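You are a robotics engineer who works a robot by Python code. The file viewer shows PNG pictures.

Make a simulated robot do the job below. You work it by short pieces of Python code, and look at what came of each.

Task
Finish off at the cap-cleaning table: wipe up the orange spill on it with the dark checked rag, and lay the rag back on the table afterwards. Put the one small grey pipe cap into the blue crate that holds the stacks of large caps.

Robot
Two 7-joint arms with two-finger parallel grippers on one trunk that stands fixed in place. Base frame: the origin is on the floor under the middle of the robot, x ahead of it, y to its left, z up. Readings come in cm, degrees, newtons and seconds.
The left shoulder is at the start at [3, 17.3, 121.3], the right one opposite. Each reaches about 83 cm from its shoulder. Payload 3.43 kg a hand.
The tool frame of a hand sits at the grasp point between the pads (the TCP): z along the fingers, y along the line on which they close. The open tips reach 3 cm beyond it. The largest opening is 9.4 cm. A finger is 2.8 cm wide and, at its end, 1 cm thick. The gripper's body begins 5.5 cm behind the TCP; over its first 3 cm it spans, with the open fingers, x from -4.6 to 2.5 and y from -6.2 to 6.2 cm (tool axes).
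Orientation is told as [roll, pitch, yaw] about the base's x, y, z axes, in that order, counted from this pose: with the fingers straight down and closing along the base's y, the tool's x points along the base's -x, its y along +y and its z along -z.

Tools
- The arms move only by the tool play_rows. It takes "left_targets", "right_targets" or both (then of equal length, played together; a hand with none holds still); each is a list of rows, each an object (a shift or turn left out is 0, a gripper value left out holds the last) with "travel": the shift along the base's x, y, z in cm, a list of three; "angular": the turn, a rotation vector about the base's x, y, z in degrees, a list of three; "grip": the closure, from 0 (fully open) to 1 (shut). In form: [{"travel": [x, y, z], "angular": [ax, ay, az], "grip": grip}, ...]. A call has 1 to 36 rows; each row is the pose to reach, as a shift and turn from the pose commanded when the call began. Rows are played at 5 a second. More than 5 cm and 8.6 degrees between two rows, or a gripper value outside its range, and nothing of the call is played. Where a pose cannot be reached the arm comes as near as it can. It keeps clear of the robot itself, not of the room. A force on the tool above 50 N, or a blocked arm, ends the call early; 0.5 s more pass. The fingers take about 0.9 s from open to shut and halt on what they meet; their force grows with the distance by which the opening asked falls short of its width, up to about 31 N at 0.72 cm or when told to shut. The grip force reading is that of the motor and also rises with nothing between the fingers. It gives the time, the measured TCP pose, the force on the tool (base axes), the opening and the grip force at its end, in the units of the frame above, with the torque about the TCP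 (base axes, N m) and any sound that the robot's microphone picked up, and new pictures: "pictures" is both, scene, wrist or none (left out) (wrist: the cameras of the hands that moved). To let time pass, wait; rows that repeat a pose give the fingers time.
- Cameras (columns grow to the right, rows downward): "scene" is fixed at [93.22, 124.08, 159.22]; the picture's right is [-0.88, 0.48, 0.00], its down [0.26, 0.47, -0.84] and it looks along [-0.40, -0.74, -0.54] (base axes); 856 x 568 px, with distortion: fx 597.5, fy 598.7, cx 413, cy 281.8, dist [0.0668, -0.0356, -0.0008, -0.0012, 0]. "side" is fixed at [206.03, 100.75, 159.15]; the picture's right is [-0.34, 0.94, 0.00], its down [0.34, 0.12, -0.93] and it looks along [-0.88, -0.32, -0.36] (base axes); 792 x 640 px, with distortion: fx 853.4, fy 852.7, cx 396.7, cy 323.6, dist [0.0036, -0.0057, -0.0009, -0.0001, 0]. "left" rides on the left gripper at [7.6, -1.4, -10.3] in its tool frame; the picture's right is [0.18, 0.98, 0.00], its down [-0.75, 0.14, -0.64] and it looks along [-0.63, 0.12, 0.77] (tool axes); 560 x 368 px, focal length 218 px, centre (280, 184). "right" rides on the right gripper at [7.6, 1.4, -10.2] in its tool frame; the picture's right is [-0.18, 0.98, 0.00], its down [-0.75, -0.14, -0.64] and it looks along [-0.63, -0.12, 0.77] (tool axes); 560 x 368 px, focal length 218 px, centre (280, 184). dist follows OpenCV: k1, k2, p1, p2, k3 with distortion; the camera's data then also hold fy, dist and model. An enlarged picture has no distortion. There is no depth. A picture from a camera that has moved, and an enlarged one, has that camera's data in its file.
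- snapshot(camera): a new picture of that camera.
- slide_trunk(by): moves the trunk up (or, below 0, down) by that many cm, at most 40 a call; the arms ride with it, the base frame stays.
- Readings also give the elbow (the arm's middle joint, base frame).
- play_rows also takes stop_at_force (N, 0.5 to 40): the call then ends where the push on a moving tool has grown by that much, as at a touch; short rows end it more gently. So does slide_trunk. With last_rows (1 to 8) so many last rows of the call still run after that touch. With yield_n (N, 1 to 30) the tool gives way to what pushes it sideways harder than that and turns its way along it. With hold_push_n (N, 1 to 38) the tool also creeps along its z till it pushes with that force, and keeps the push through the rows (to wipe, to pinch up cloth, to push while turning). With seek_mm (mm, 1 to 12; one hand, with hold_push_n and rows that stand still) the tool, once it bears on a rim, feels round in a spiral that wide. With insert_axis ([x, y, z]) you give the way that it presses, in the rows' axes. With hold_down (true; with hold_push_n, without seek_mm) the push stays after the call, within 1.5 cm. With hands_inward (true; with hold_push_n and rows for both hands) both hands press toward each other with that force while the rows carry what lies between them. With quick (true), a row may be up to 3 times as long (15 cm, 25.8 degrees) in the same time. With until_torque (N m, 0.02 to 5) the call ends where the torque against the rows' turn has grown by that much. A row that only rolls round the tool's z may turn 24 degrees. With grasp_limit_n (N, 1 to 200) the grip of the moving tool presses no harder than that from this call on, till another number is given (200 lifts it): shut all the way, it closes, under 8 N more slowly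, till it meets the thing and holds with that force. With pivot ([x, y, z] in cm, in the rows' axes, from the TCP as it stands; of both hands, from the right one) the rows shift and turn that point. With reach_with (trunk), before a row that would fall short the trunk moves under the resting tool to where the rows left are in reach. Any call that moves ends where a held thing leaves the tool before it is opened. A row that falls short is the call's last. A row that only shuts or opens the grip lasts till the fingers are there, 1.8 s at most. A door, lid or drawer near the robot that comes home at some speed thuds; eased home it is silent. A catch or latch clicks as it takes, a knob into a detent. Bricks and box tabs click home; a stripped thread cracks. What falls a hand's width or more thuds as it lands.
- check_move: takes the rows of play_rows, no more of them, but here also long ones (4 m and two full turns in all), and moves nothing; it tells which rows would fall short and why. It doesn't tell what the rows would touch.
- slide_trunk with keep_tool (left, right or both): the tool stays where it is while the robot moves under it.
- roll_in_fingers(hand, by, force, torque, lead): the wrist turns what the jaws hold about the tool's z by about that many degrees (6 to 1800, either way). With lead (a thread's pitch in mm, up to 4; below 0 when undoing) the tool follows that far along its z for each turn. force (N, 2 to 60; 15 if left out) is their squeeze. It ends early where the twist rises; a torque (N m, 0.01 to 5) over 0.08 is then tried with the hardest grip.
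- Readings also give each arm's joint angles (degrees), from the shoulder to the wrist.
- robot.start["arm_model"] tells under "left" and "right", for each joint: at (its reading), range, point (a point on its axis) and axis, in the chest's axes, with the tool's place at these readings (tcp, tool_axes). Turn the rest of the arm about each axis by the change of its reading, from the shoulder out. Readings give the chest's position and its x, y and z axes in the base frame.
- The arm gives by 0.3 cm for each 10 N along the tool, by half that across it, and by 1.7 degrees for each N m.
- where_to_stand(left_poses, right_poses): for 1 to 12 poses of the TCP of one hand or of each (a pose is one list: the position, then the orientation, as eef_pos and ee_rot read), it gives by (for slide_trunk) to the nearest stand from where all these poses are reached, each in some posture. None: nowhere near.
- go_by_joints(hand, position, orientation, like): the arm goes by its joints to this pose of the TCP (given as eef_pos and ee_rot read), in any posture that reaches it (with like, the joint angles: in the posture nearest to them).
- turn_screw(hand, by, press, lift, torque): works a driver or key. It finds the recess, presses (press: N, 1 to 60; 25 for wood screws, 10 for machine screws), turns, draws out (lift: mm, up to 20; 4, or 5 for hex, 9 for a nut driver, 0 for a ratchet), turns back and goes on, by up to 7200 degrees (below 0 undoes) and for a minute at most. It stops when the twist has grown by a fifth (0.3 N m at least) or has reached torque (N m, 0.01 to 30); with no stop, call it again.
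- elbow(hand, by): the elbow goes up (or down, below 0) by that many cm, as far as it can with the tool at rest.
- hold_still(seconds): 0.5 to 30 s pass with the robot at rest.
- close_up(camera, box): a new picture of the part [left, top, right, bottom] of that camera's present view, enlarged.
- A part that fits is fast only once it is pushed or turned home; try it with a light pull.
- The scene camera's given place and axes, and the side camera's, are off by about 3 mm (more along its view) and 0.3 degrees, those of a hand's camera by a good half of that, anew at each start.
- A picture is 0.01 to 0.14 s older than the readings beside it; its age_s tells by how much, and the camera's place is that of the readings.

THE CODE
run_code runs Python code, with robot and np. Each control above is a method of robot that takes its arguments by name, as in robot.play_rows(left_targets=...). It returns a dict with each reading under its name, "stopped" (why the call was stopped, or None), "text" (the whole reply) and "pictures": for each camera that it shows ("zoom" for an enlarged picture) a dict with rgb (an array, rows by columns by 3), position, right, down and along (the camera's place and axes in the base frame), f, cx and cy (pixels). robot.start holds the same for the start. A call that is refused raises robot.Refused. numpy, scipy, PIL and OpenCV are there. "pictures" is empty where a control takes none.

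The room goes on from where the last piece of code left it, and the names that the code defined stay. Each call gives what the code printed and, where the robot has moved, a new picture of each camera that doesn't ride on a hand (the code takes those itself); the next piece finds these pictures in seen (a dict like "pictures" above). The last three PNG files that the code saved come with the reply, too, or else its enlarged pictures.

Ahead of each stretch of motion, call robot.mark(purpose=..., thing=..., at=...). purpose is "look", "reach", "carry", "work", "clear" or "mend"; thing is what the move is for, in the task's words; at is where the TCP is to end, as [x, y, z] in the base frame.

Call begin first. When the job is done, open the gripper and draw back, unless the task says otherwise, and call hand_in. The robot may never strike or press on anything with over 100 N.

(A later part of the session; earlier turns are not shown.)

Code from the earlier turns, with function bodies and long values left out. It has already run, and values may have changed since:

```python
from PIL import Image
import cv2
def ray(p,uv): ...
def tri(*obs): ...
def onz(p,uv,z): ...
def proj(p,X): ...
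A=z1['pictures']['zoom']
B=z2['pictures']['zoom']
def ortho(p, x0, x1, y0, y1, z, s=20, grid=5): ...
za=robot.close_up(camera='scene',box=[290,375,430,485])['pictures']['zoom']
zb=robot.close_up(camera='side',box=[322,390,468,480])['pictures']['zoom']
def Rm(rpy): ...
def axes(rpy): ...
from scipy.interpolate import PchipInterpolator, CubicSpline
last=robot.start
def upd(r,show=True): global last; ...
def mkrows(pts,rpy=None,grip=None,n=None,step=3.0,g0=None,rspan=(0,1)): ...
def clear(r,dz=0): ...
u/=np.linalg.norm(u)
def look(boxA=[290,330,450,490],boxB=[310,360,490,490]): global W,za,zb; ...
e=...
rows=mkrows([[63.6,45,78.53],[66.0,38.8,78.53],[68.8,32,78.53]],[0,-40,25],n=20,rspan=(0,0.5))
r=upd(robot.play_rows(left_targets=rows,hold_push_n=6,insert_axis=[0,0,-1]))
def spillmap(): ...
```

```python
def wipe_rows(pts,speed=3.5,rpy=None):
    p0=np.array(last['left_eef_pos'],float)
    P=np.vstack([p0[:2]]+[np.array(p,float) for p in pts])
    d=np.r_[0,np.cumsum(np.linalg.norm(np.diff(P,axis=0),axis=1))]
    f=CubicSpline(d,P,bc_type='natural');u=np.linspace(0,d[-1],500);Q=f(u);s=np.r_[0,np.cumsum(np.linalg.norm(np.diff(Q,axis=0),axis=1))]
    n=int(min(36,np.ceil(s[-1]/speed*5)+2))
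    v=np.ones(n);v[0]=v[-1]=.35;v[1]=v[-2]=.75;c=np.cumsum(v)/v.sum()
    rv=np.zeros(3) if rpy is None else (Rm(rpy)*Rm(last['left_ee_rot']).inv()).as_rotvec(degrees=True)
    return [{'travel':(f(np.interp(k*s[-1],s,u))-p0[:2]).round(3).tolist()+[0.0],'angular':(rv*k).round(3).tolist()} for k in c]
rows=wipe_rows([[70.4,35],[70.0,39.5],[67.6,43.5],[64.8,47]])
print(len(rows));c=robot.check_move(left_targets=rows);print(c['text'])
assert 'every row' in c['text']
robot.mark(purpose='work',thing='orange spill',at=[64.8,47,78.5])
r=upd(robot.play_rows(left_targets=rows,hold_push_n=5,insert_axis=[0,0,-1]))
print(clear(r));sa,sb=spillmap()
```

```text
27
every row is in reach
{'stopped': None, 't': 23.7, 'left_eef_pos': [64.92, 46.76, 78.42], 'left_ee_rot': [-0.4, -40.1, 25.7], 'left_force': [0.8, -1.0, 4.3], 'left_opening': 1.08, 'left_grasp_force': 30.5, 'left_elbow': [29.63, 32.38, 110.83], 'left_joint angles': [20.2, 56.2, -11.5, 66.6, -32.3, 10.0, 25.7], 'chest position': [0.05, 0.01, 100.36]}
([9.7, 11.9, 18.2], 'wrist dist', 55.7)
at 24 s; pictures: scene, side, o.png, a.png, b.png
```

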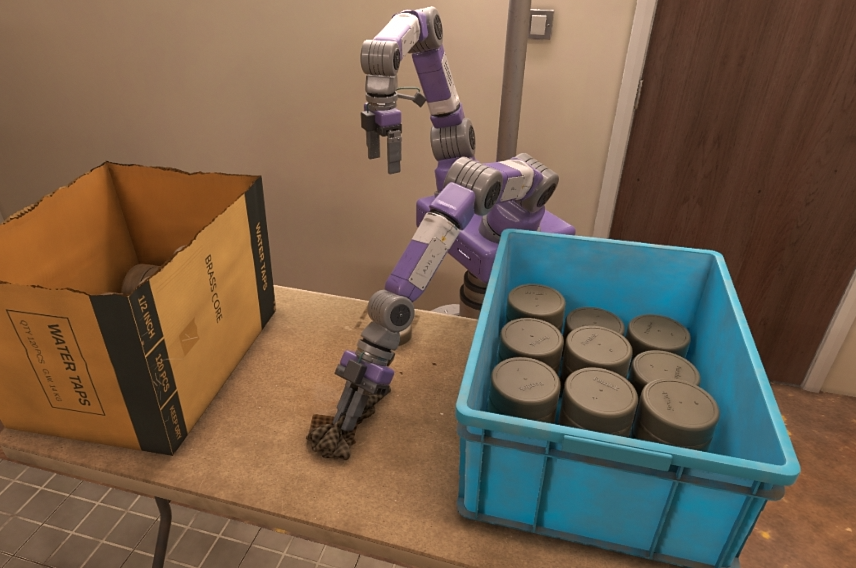

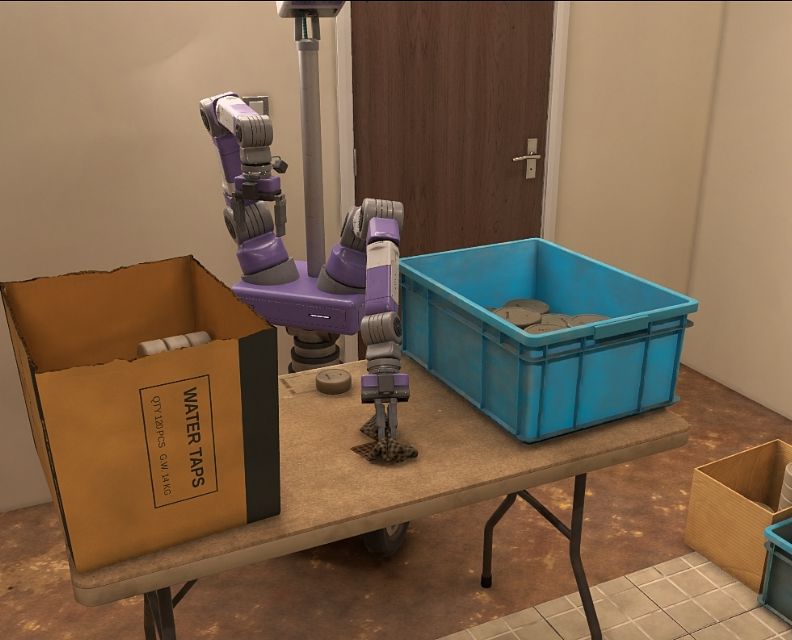

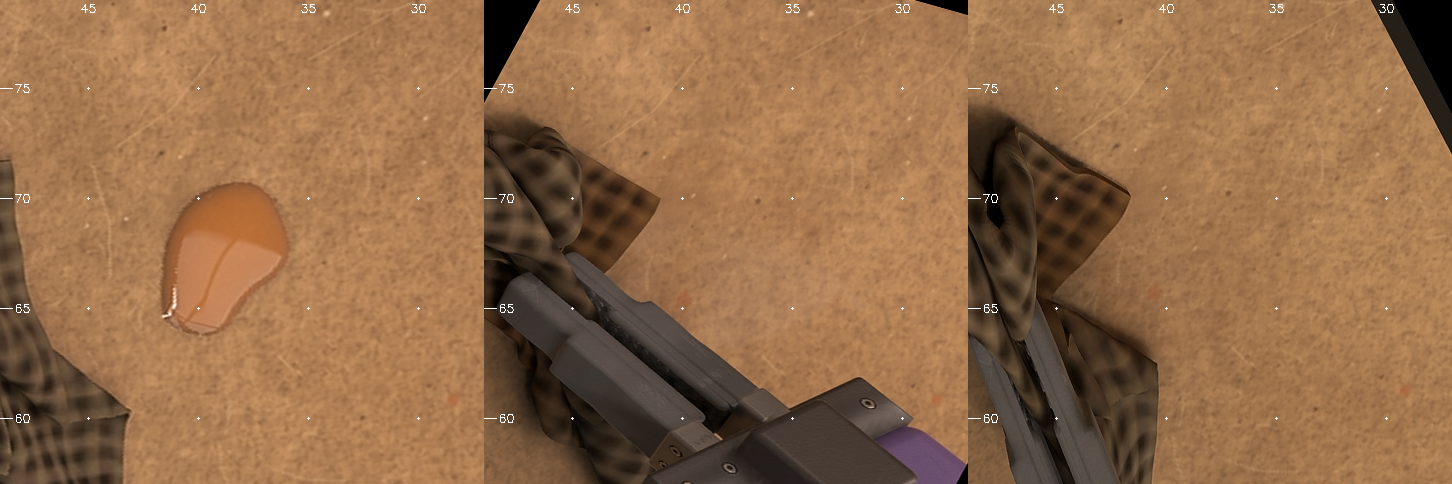

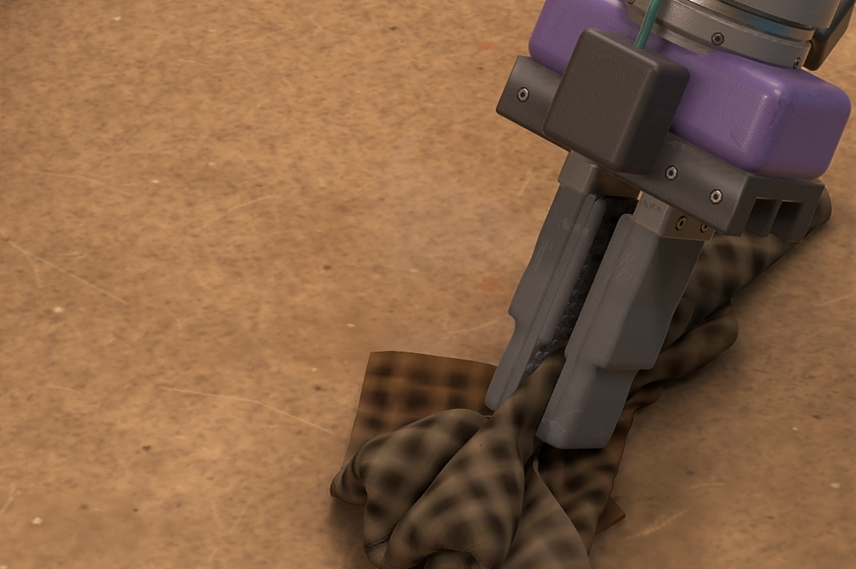

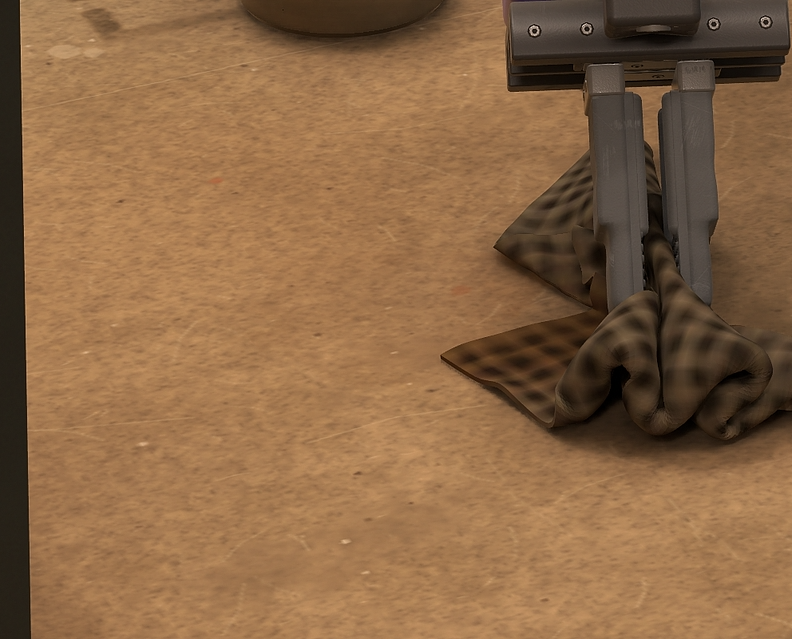

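```python
W=robot.snapshot(camera='left')['pictures']['left']
c=proj(W,[66,40,75]);print(c)
w=robot.close_up(camera='left',box=[int(c[0]-90),int(c[1]-55),int(c[0]+110),int(c[1]+75)])['pictures']['zoom']
Image.fromarray(w['rgb'][::-1,::-1]).resize((1120,736),Image.LANCZOS).save('w.png')
A2=robot.close_up(camera='scene',box=[280,290,460,490])['pictures']['zoom']
B2=robot.close_up(camera='side',box=[280,350,480,490])['pictures']['zoom']
def diffmap(p,q):
    a=cv2.GaussianBlur(p['rgb'].astype('f4'),(0,0),1.2)+3;b=cv2.GaussianBlur(q['rgb'].astype('f4'),(0,0),1.2)+3
    d=np.log(b/a);d-=np.median(d.reshape(-1,3),axis=0)
    o=dict(p);o['rgb']=np.clip(128+d*600,0,255).astype('u1');return o
Image.fromarray(np.hstack([ortho(diffmap(A,A2),55,80,25,52,75.1,s=22),ortho(diffmap(B,B2),55,80,25,52,75.1,s=22)])).save('o.png')
```

```text
[159.4  76.4]
at 24 s; pictures: w.png, o.png
```

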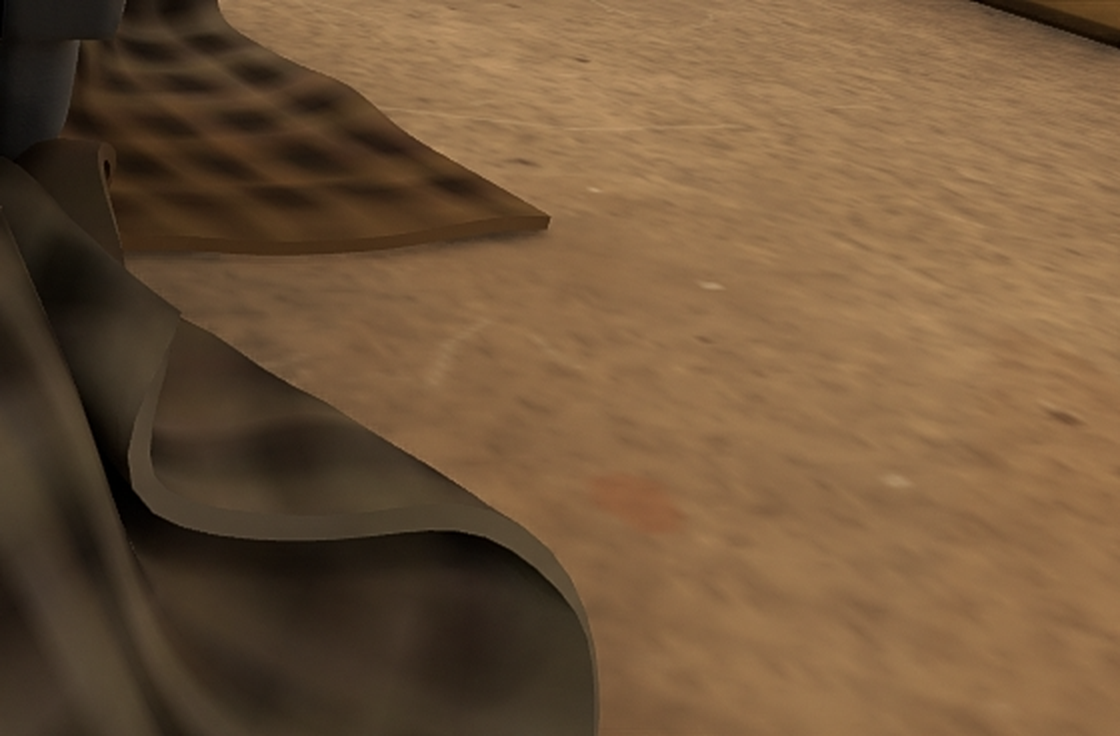

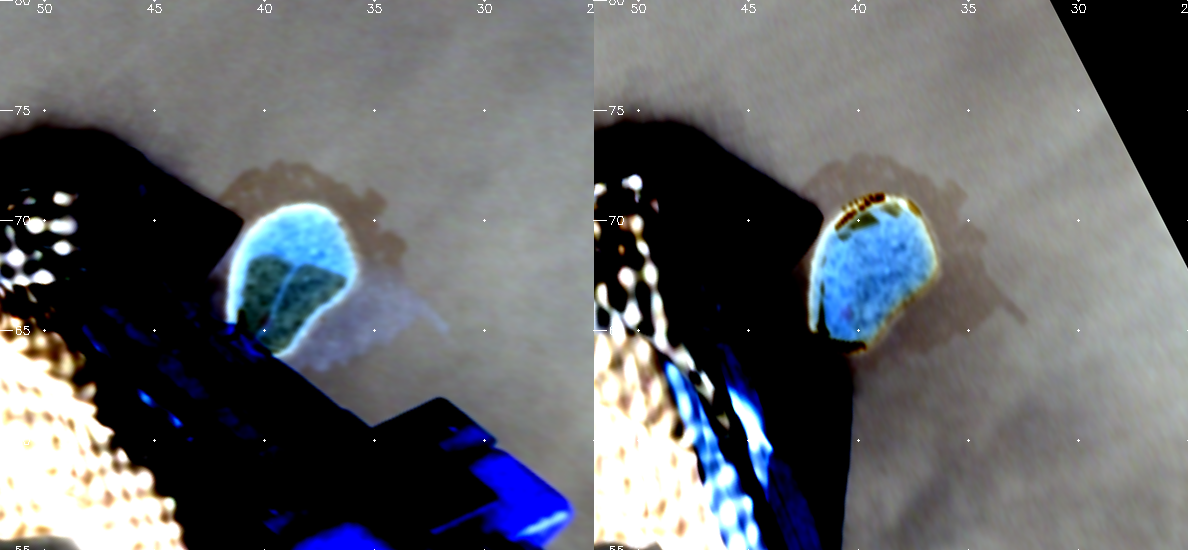

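```python
rows=wipe_rows([[64.3,43],[64.6,39],[65.3,34.5],[68,33],[70.5,36],[70.0,40.5],[67,45.5],[63.2,50.6]],speed=5)
rv=(Rm([0,-40,45])*Rm(last['left_ee_rot']).inv()).as_rotvec(degrees=True)
n=len(rows)
for i,row in enumerate(rows):
    k=np.clip((i+1-(n-12))/12,0,1);k=3*k*k-2*k**3
    row['angular']=(rv*k).round(3).tolist()
c=robot.check_move(left_targets=rows);print(n,c['text'])
assert 'every row' in c['text']
robot.mark(purpose='work',thing='orange spill',at=[63.2,50.6,78.5])
r=upd(robot.play_rows(left_targets=rows,hold_push_n=6,insert_axis=[0,0,-1]))
print(clear(r));sa,sb=spillmap()
A3=robot.close_up(camera='scene',box=[280,290,460,490])['pictures']['zoom']
B3=robot.close_up(camera='side',box=[280,350,480,490])['pictures']['zoom']
Image.fromarray(np.vstack([np.hstack([ortho(diffmap(p,q),55,80,25,52,75.1,s=20) for p,q in pr]) for pr in (((A,A3),(B,B3)),((A2,A3),(B2,B3)))])).save('o.png')
```

```text
36 every row is in reach
{'stopped': None, 't': 31.5, 'left_eef_pos': [63.34, 50.56, 78.45], 'left_ee_rot': [0.1, -40.3, 44.0], 'left_force': [0.9, -2.3, 6.5], 'left_opening': 1.07, 'left_grasp_force': 31.0, 'left_elbow': [31.9, 28.54, 110.0], 'left_joint angles': [10.0, 61.6, -33.0, 63.1, -19.1, 13.7, 40.5], 'chest position': [0.05, 0.0, 100.36]}
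([10.9, 14.4, 18.7], 'wrist dist', 56.5)
at 32 s; pictures: scene, side, a.png, b.png, o.png
```

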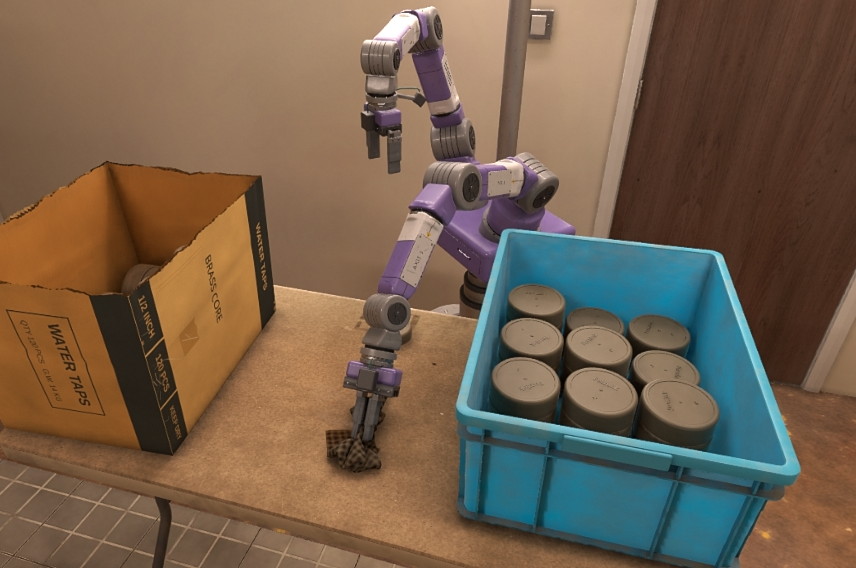

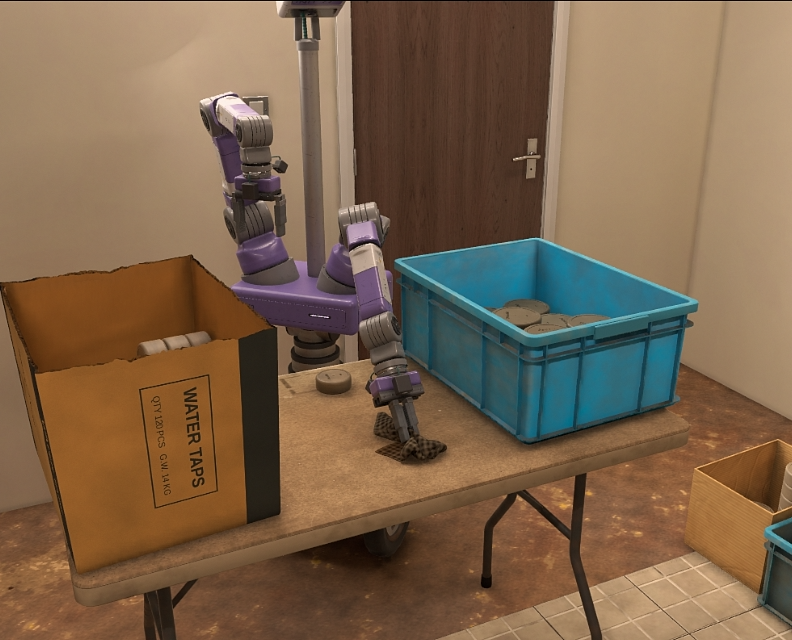

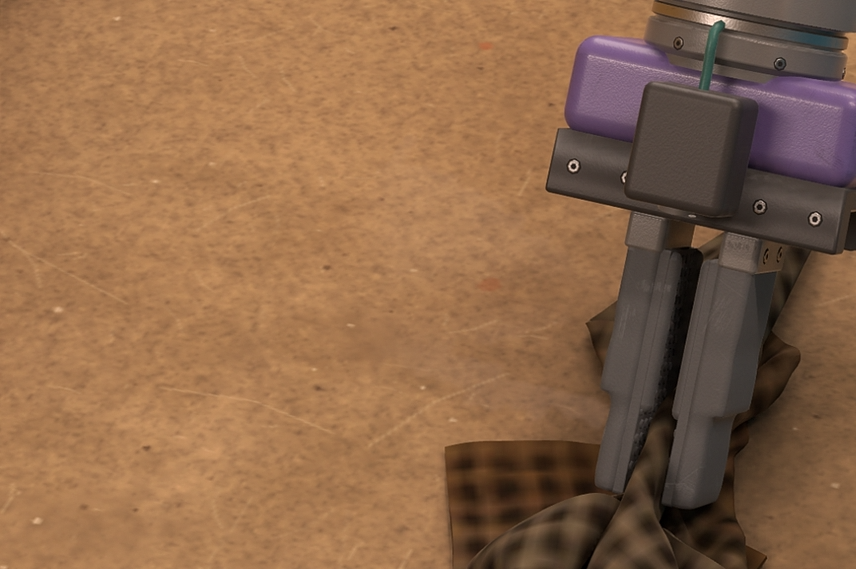

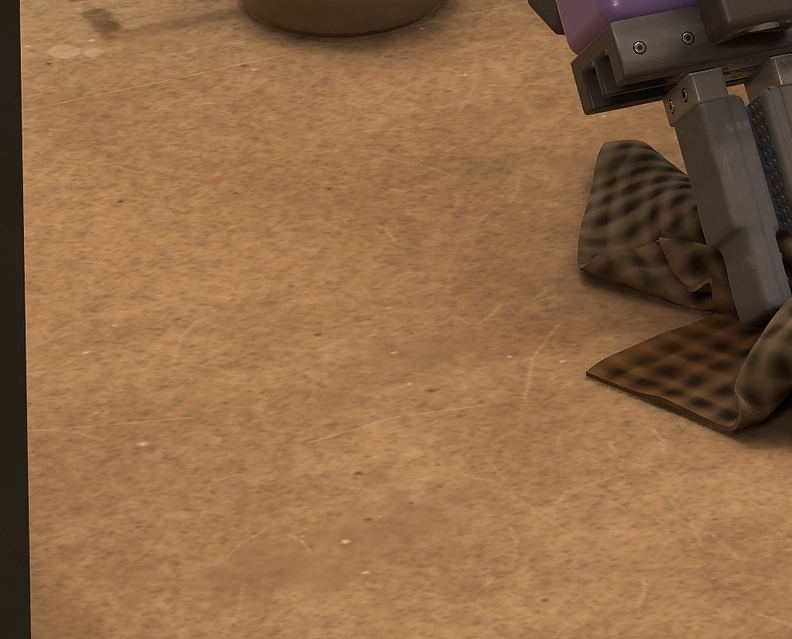

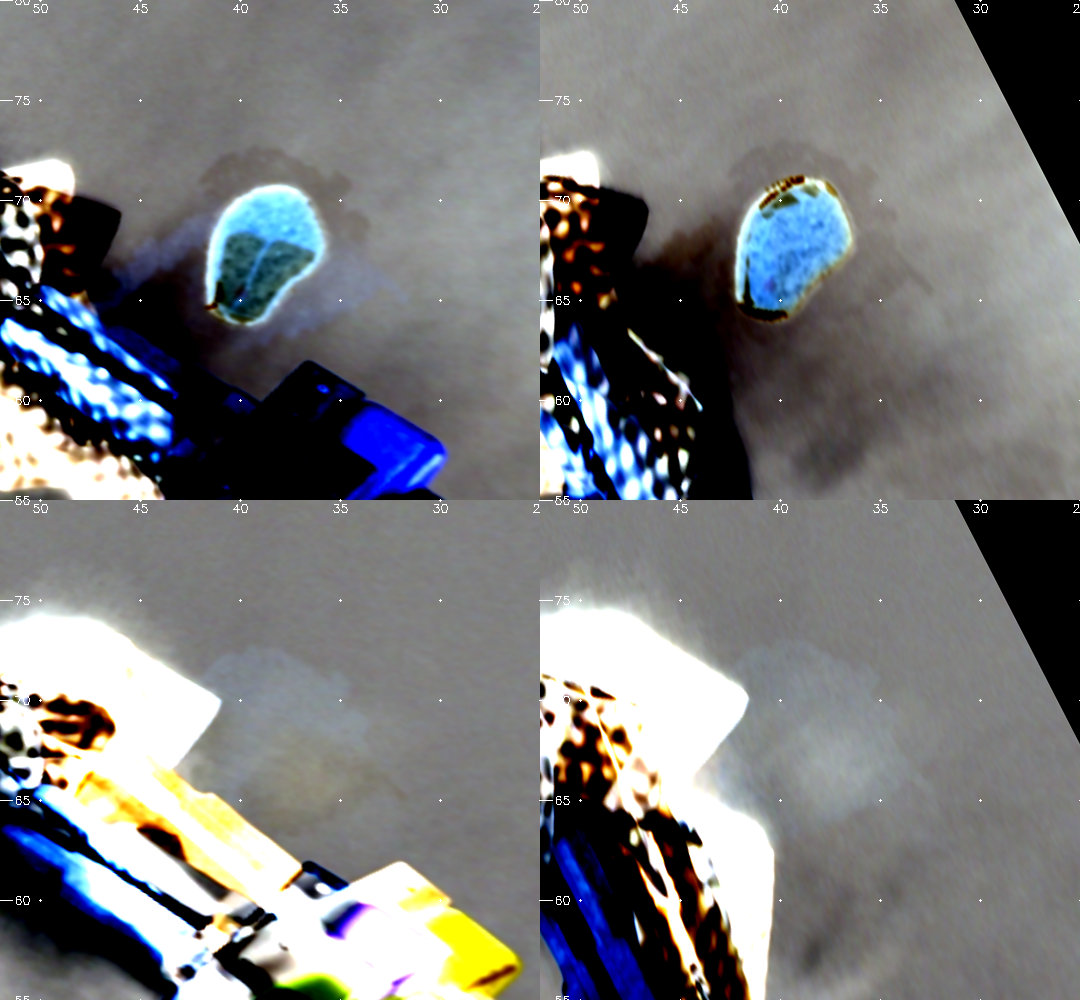

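```python
robot.mark(purpose='clear',thing='dark checked rag',at=[61,48.2,86])
rows=[{'travel':[0,0,0.2],'grip':0.85},{'travel':[0,0,0.35],'grip':0.65},{'travel':[0,0,0.5],'grip':0.45},{'travel':[-0.1,-0.1,0.9],'grip':0.35},
{'travel':[-0.4,-0.4,2.2],'grip':0.3},{'travel':[-1,-1,4.2],'grip':0.25},{'travel':[-1.7,-1.7,6.2],'grip':0.2},{'travel':[-2.3,-2.4,7.5],'grip':0.15}]
r=upd(robot.play_rows(left_targets=rows))
look()
```

```text
{'stopped': None, 't': 33.6, 'left_eef_pos': [60.89, 48.38, 85.39], 'left_ee_rot': [0.1, -40.0, 44.8], 'left_force': [0.2, 0.6, 0.1], 'left_opening': 8.0, 'left_grasp_force': 0.0, 'left_elbow': [29.55, 26.17, 116.68], 'left_joint angles': [0.8, 50.4, -38.1, 76.0, -20.0, 15.0, 41.8], 'chest position': [0.09, 0.06, 100.36]}
at 34 s; pictures: scene, side, w.png, a.png, b.png
```

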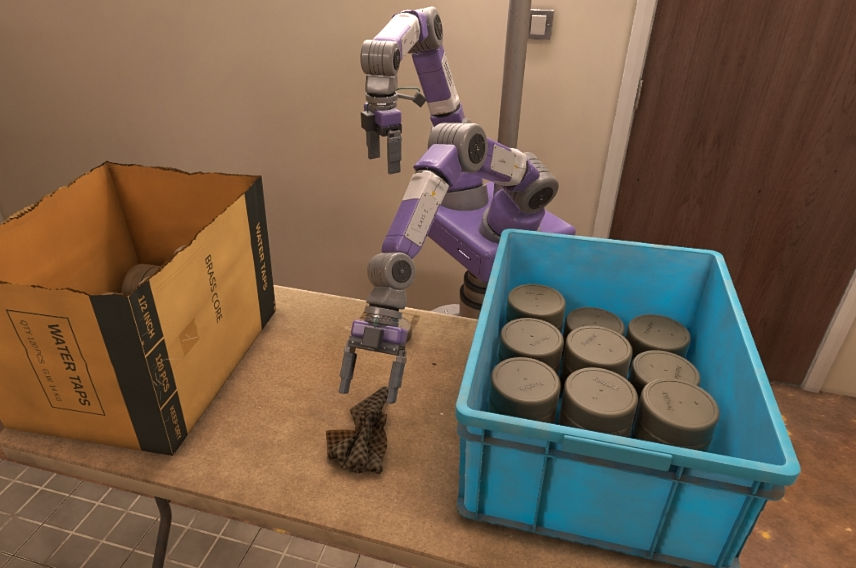

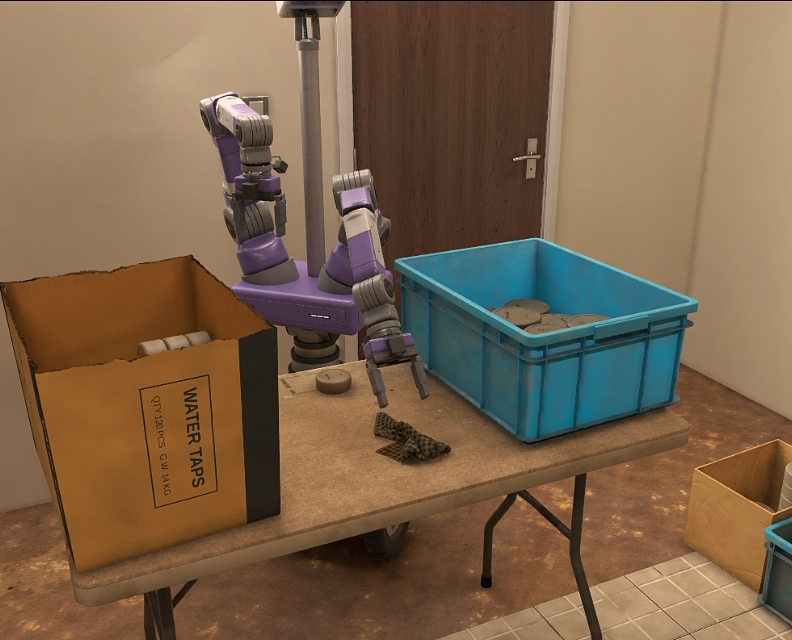

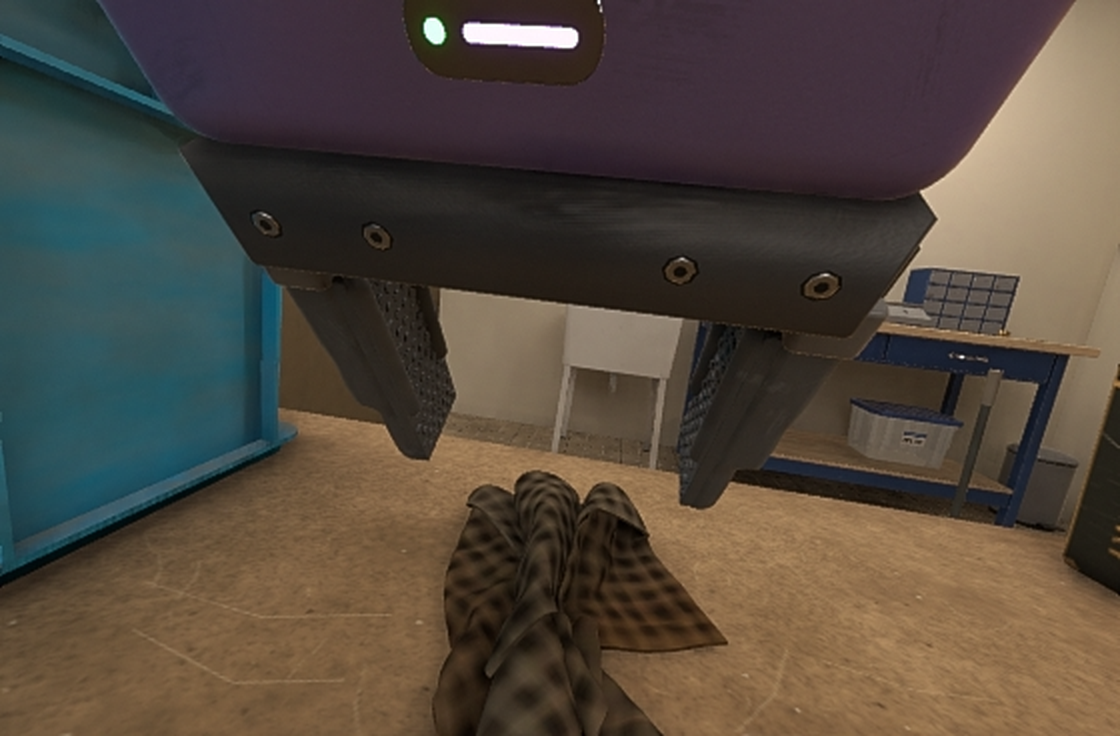

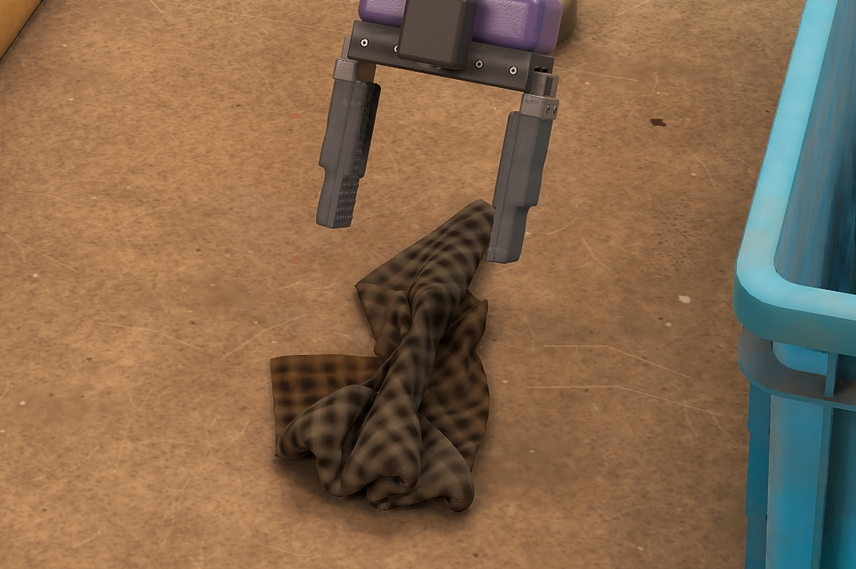

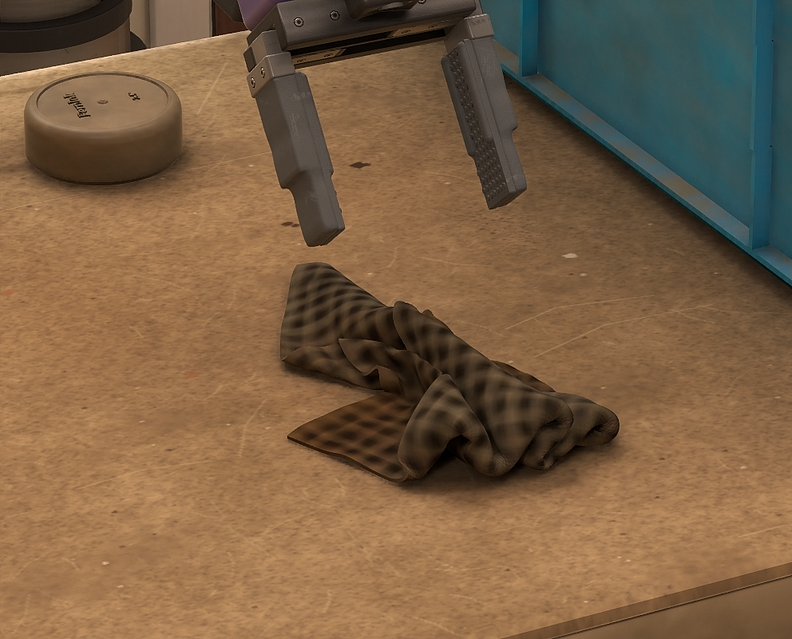

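```python
rows=mkrows([[52,36,86.5],[45,26.5,84]],[0,0,45],grip=0.0,g0=0.15)
c=robot.check_move(left_targets=rows);print(len(rows),c['text'])
assert 'every row' in c['text']
robot.mark(purpose='reach',thing='small grey pipe cap',at=[45,26.5,78.5])
r=upd(robot.play_rows(left_targets=rows))
print(clear(r));look([320,250,470,370],[270,310,410,420])
c=proj(W,[45,26.5,77.9]);print(c)
w=robot.close_up(camera='left',box=[int(c[0]-105),max(0,int(c[1]-70)),int(c[0]+105),max(0,int(c[1]-70))+138])['pictures']['zoom']
Image.fromarray(np.hstack([cv2.resize(w['rgb'],(852,560)),ortho(w,38,52,19.5,33.5,77.9,s=40,grid=1)])).save('w.png')
```

```text
14 every row is in reach
{'stopped': None, 't': 36.8, 'left_eef_pos': [44.9, 26.46, 84.17], 'left_ee_rot': [0.1, 0.2, 44.7], 'left_force': [0.5, 0.2, 0.2], 'left_opening': 9.4, 'left_grasp_force': 0.1, 'left_elbow': [23.24, 24.02, 124.9], 'left_joint angles': [-10.4, 32.6, -26.0, 105.7, -9.1, 40.9, 39.9], 'chest position': [0.08, 0.06, 100.36]}
([19.1, 21.1, 21.7], 'wrist dist', 43.1)
[278.8 126. ]
at 37 s; pictures: scene, side, a.png, b.png, w.png
```

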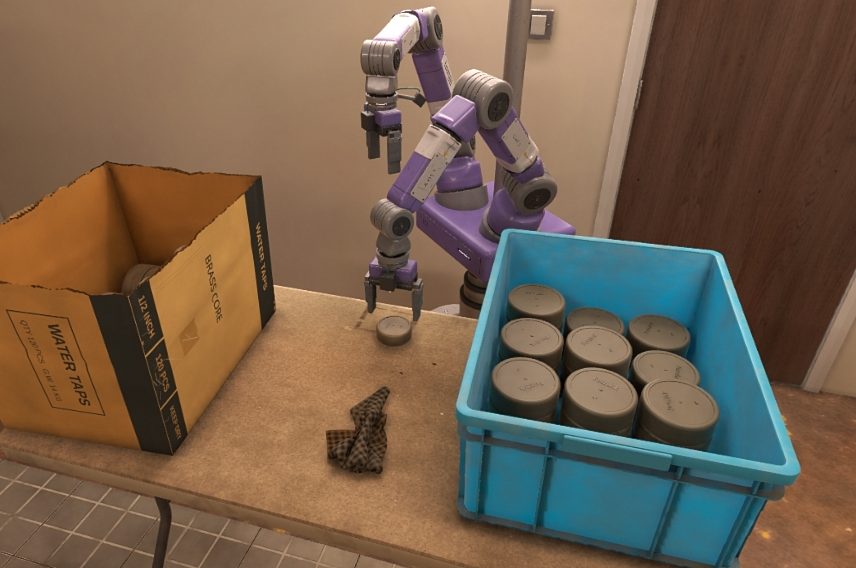

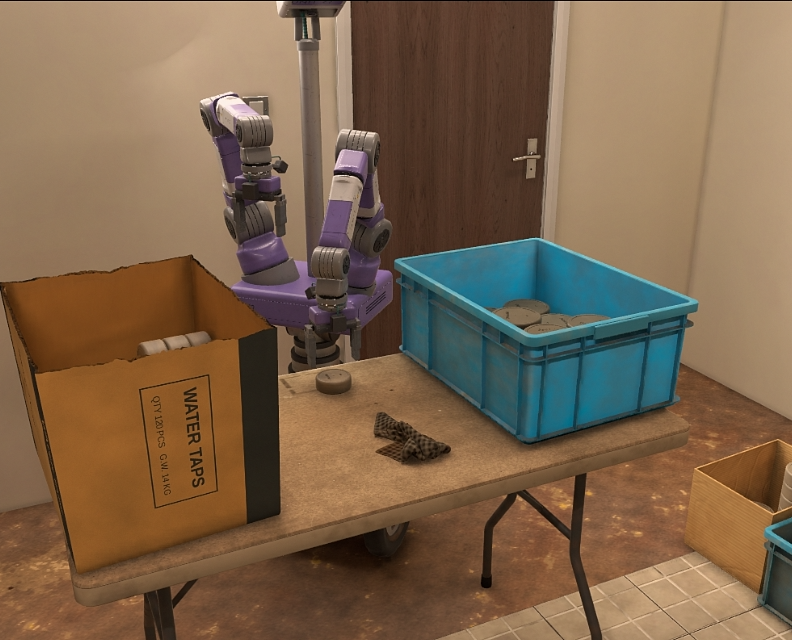

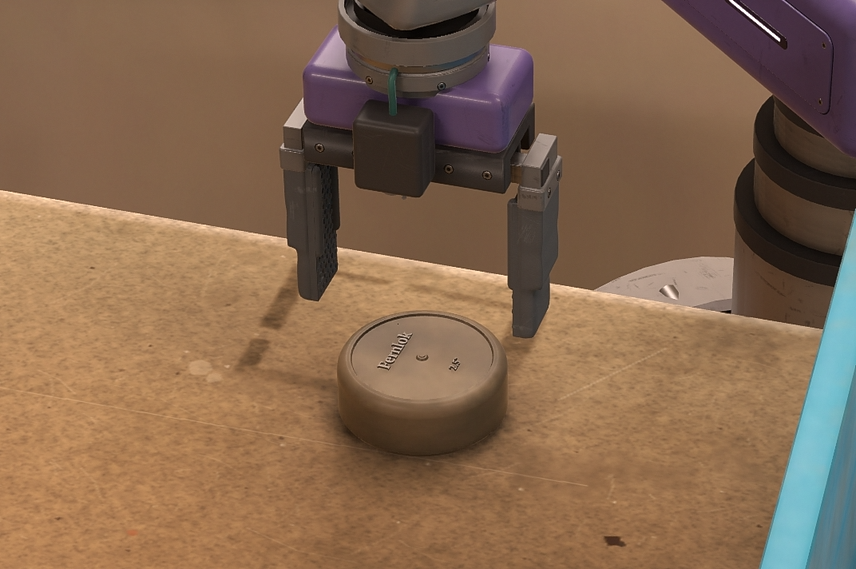

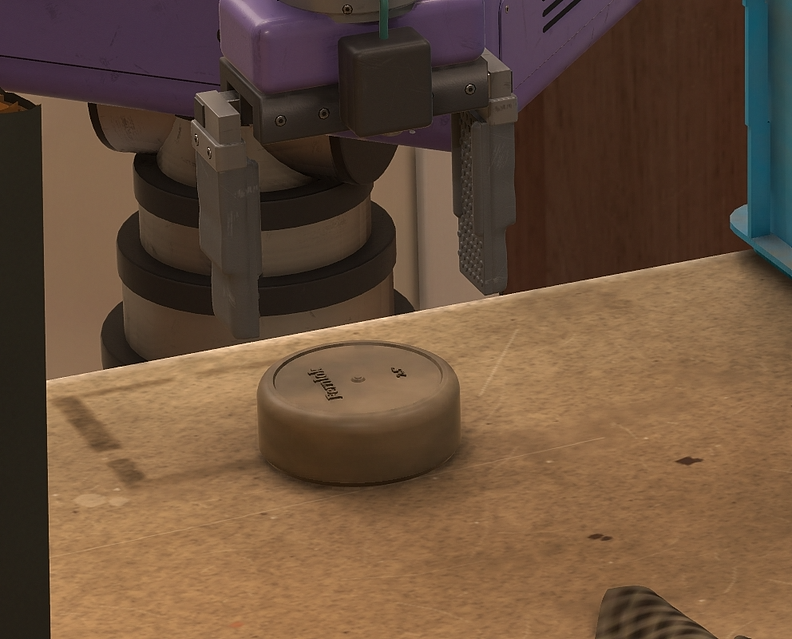

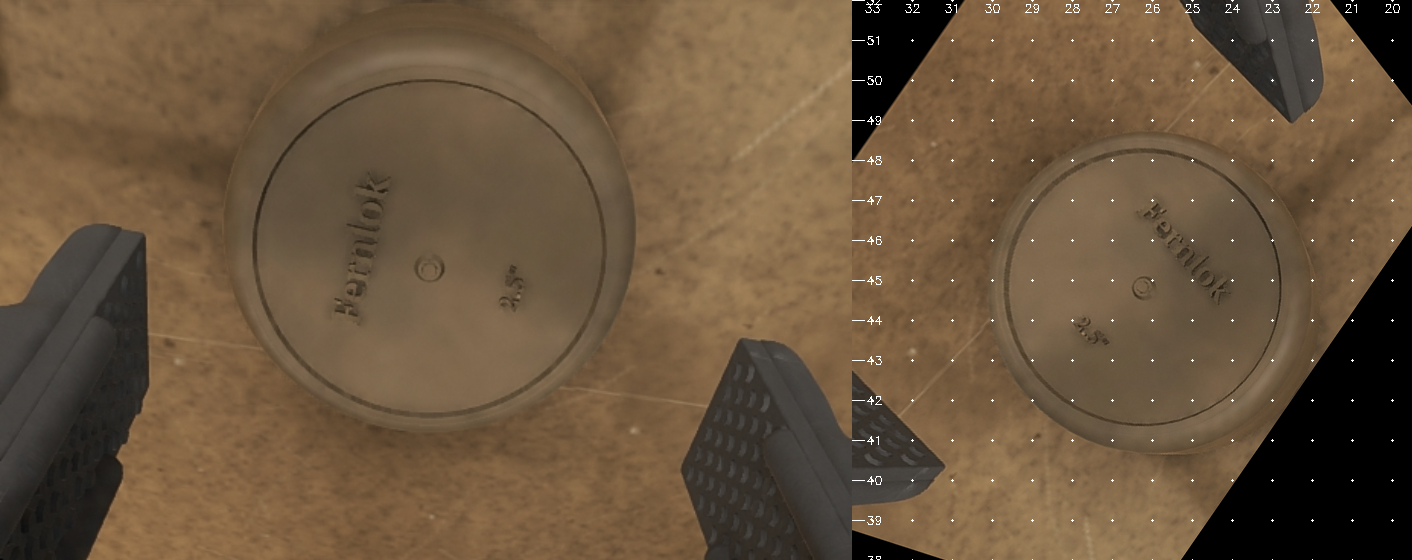

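```python
robot.mark(purpose='reach',thing='small grey pipe cap',at=[44.85,26.3,78.5])
rows=mkrows([[44.85,26.3,78.55]],n=6)
r=upd(robot.play_rows(left_targets=rows,stop_at_force=8))
if r['stopped'] is None:
    r=upd(robot.play_rows(left_targets=[{'grip':1.0}]))
look([320,250,470,370],[270,310,410,420])
```

```text
{'stopped': "stopped in row 5 (left hand): the force on the tool changed by as much as was asked; the commanded pose now lies on the row's line, as far along as the tool got", 't': 39.1, 'left_eef_pos': [44.84, 26.25, 80.95], 'left_ee_rot': [-0.2, 0.1, 44.8], 'left_force': [-1.0, -0.5, 2.0], 'left_opening': 9.4, 'left_grasp_force': 0.1, 'left_elbow': [24.71, 24.24, 123.69], 'left_joint angles': [-8.2, 36.4, -25.1, 106.4, -8.2, 35.9, 39.2], 'chest position': [0.05, 0.04, 100.35]}
at 39 s; pictures: scene, side, w.png, a.png, b.png
```

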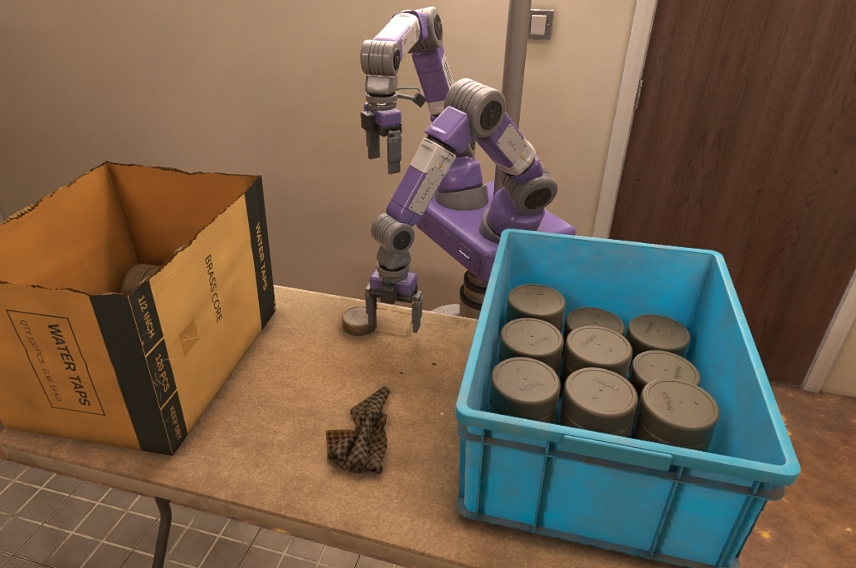

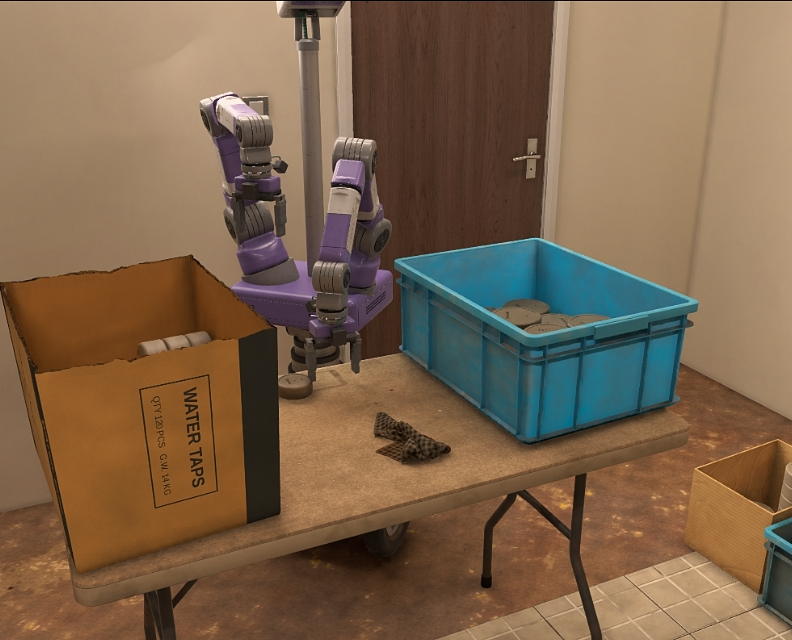

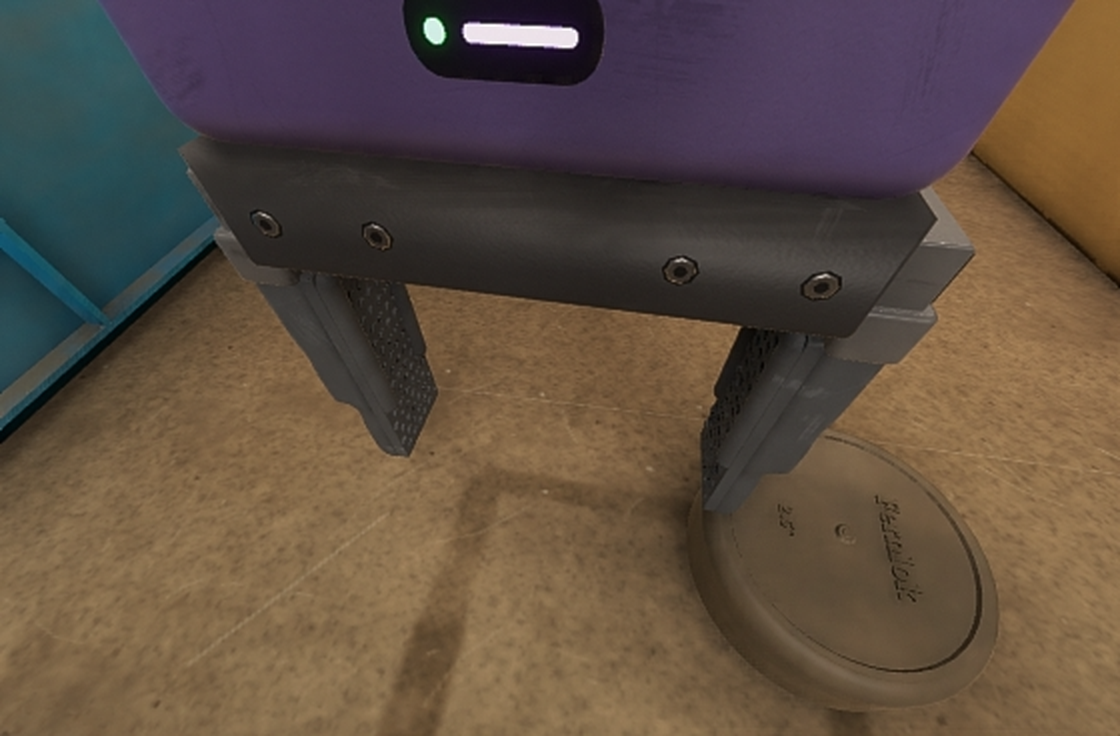

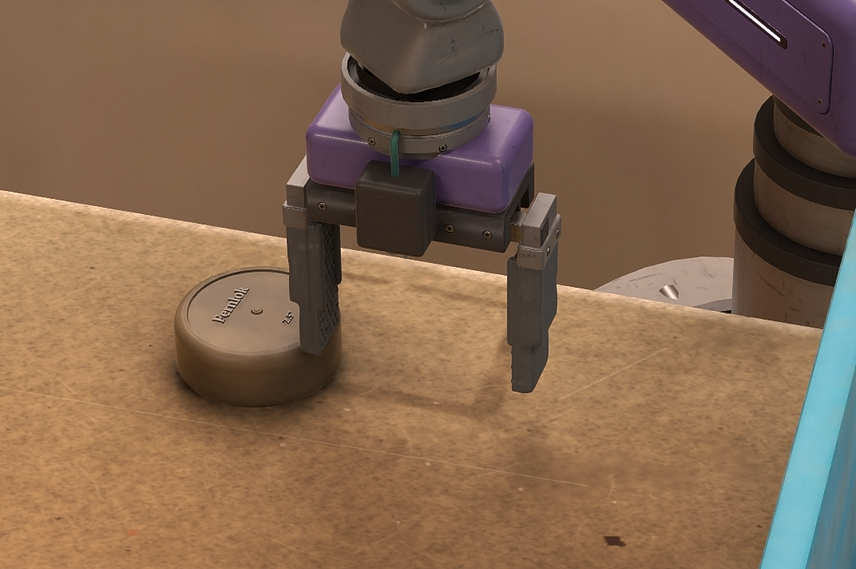

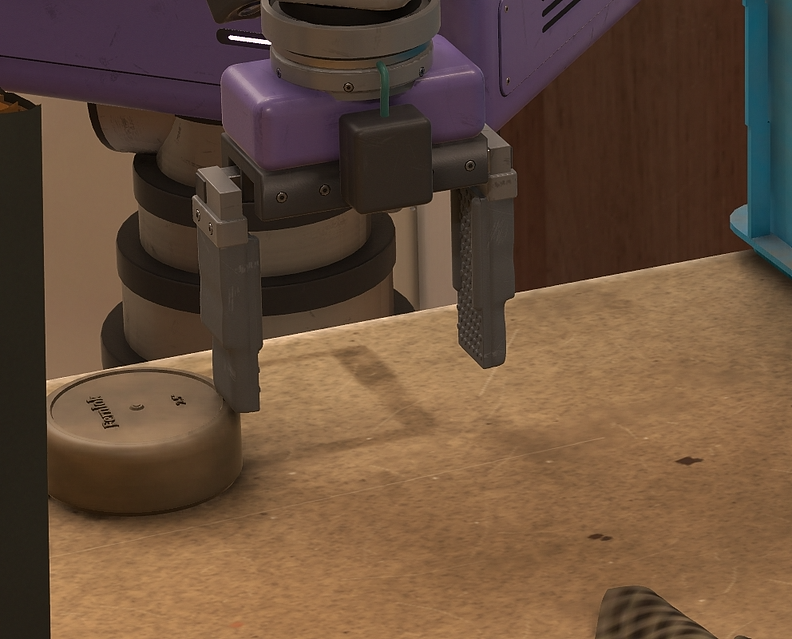

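```python
print(r['text'])
uv=((1119-845+0.5)/2-0.5,(735-533+0.5)/2-0.5)
print(onz(W,uv,77.9),tri((za,(257,311)),(zb,(137,406))))
cap=onz(W,uv,77.9)
print('to table edge',abs(u[0]*(cap[1]-e[0][1])-u[1]*(cap[0]-e[0][0])))
```

```text
t: 39.1
left_eef_pos: [44.84, 26.25, 80.95]
left_ee_rot: [-0.2, 0.1, 44.8]
left_force: [-1.0, -0.5, 2.0]
left_ft_torque: [-0.08, -0.12, 0.02]
left_opening: 9.4
left_grasp_force: 0.1
left_joint angles: [-8.2, 36.4, -25.1, 106.4, -8.2, 35.9, 39.2]
left_elbow: [24.71, 24.24, 123.69]
right_eef_pos: [35.95, 4.72, 109.87]
right_ee_rot: [0.0, 0.0, 0.0]
right_force: [-0.2, 0.6, 0.1]
right_ft_torque: [0.02, -0.02, -0.02]
right_opening: 9.42
right_grasp_force: 0.0
right_joint angles: [-45.5, 23.9, -3.0, 87.2, -13.5, 83.0, 45.9]
right_elbow: [14.6, -16.02, 130.4]
left joints allow a turn about the tool's z of: [250.0, -140.0]
trunk travel left (down, up): [-12.1, 28.9]
chest position: [0.05, 0.04, 100.35]
chest axes: [[1.0, 0.0, 0.0004], [0.0, 1.0, 0.0001], [-0.0004, -0.0001, 1.0]]
stopped in row 5 (left hand): the force on the tool changed by as much as was asked; the commanded pose now lies on the row's line, as far along as the tool got
[50.3  18.85 77.9 ] (array([50.48, 19.71, 78.05]), [0.25, 0.25])
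to table edge 9.910630756114667
at 39 s; pictures: none, as the robot has not moved
```

```python
rows=mkrows([[44.9,26.15,82.6],[47.5,22.7,83.8],[50.3,19.0,83]],n=8)
c=robot.check_move(left_targets=rows);print(c['text']);assert 'every row' in c['text']
robot.mark(purpose='mend',thing='small grey pipe cap',at=[50.3,19.0,83])
r=upd(robot.play_rows(left_targets=rows))
look([290,250,440,370],[250,310,390,420])
c=proj(W,[50.3,19,77.9]);print(c)
w=robot.close_up(camera='left',box=[int(c[0]-105),max(0,int(c[1]-70)),int(c[0]+105),max(0,int(c[1]-70))+138])['pictures']['zoom']
Image.fromarray(np.hstack([cv2.resize(w['rgb'],(852,560)),ortho(w,43,57,12,26,77.9,s=40,grid=1)])).save('w.png')
```

```text
every row is in reach
{'stopped': None, 't': 41.2, 'left_eef_pos': [50.42, 18.97, 82.74], 'left_ee_rot': [0.2, 0.2, 44.8], 'left_force': [0.0, -1.2, 1.2], 'left_opening': 9.4, 'left_grasp_force': 0.0, 'left_elbow': [27.46, 19.79, 121.97], 'left_joint angles': [-15.4, 43.5, -23.3, 93.7, -6.0, 44.9, 47.1], 'chest position': [0.09, 0.05, 100.36]}
[279.2 130.6]
at 41 s; pictures: scene, side, a.png, b.png, w.png
```

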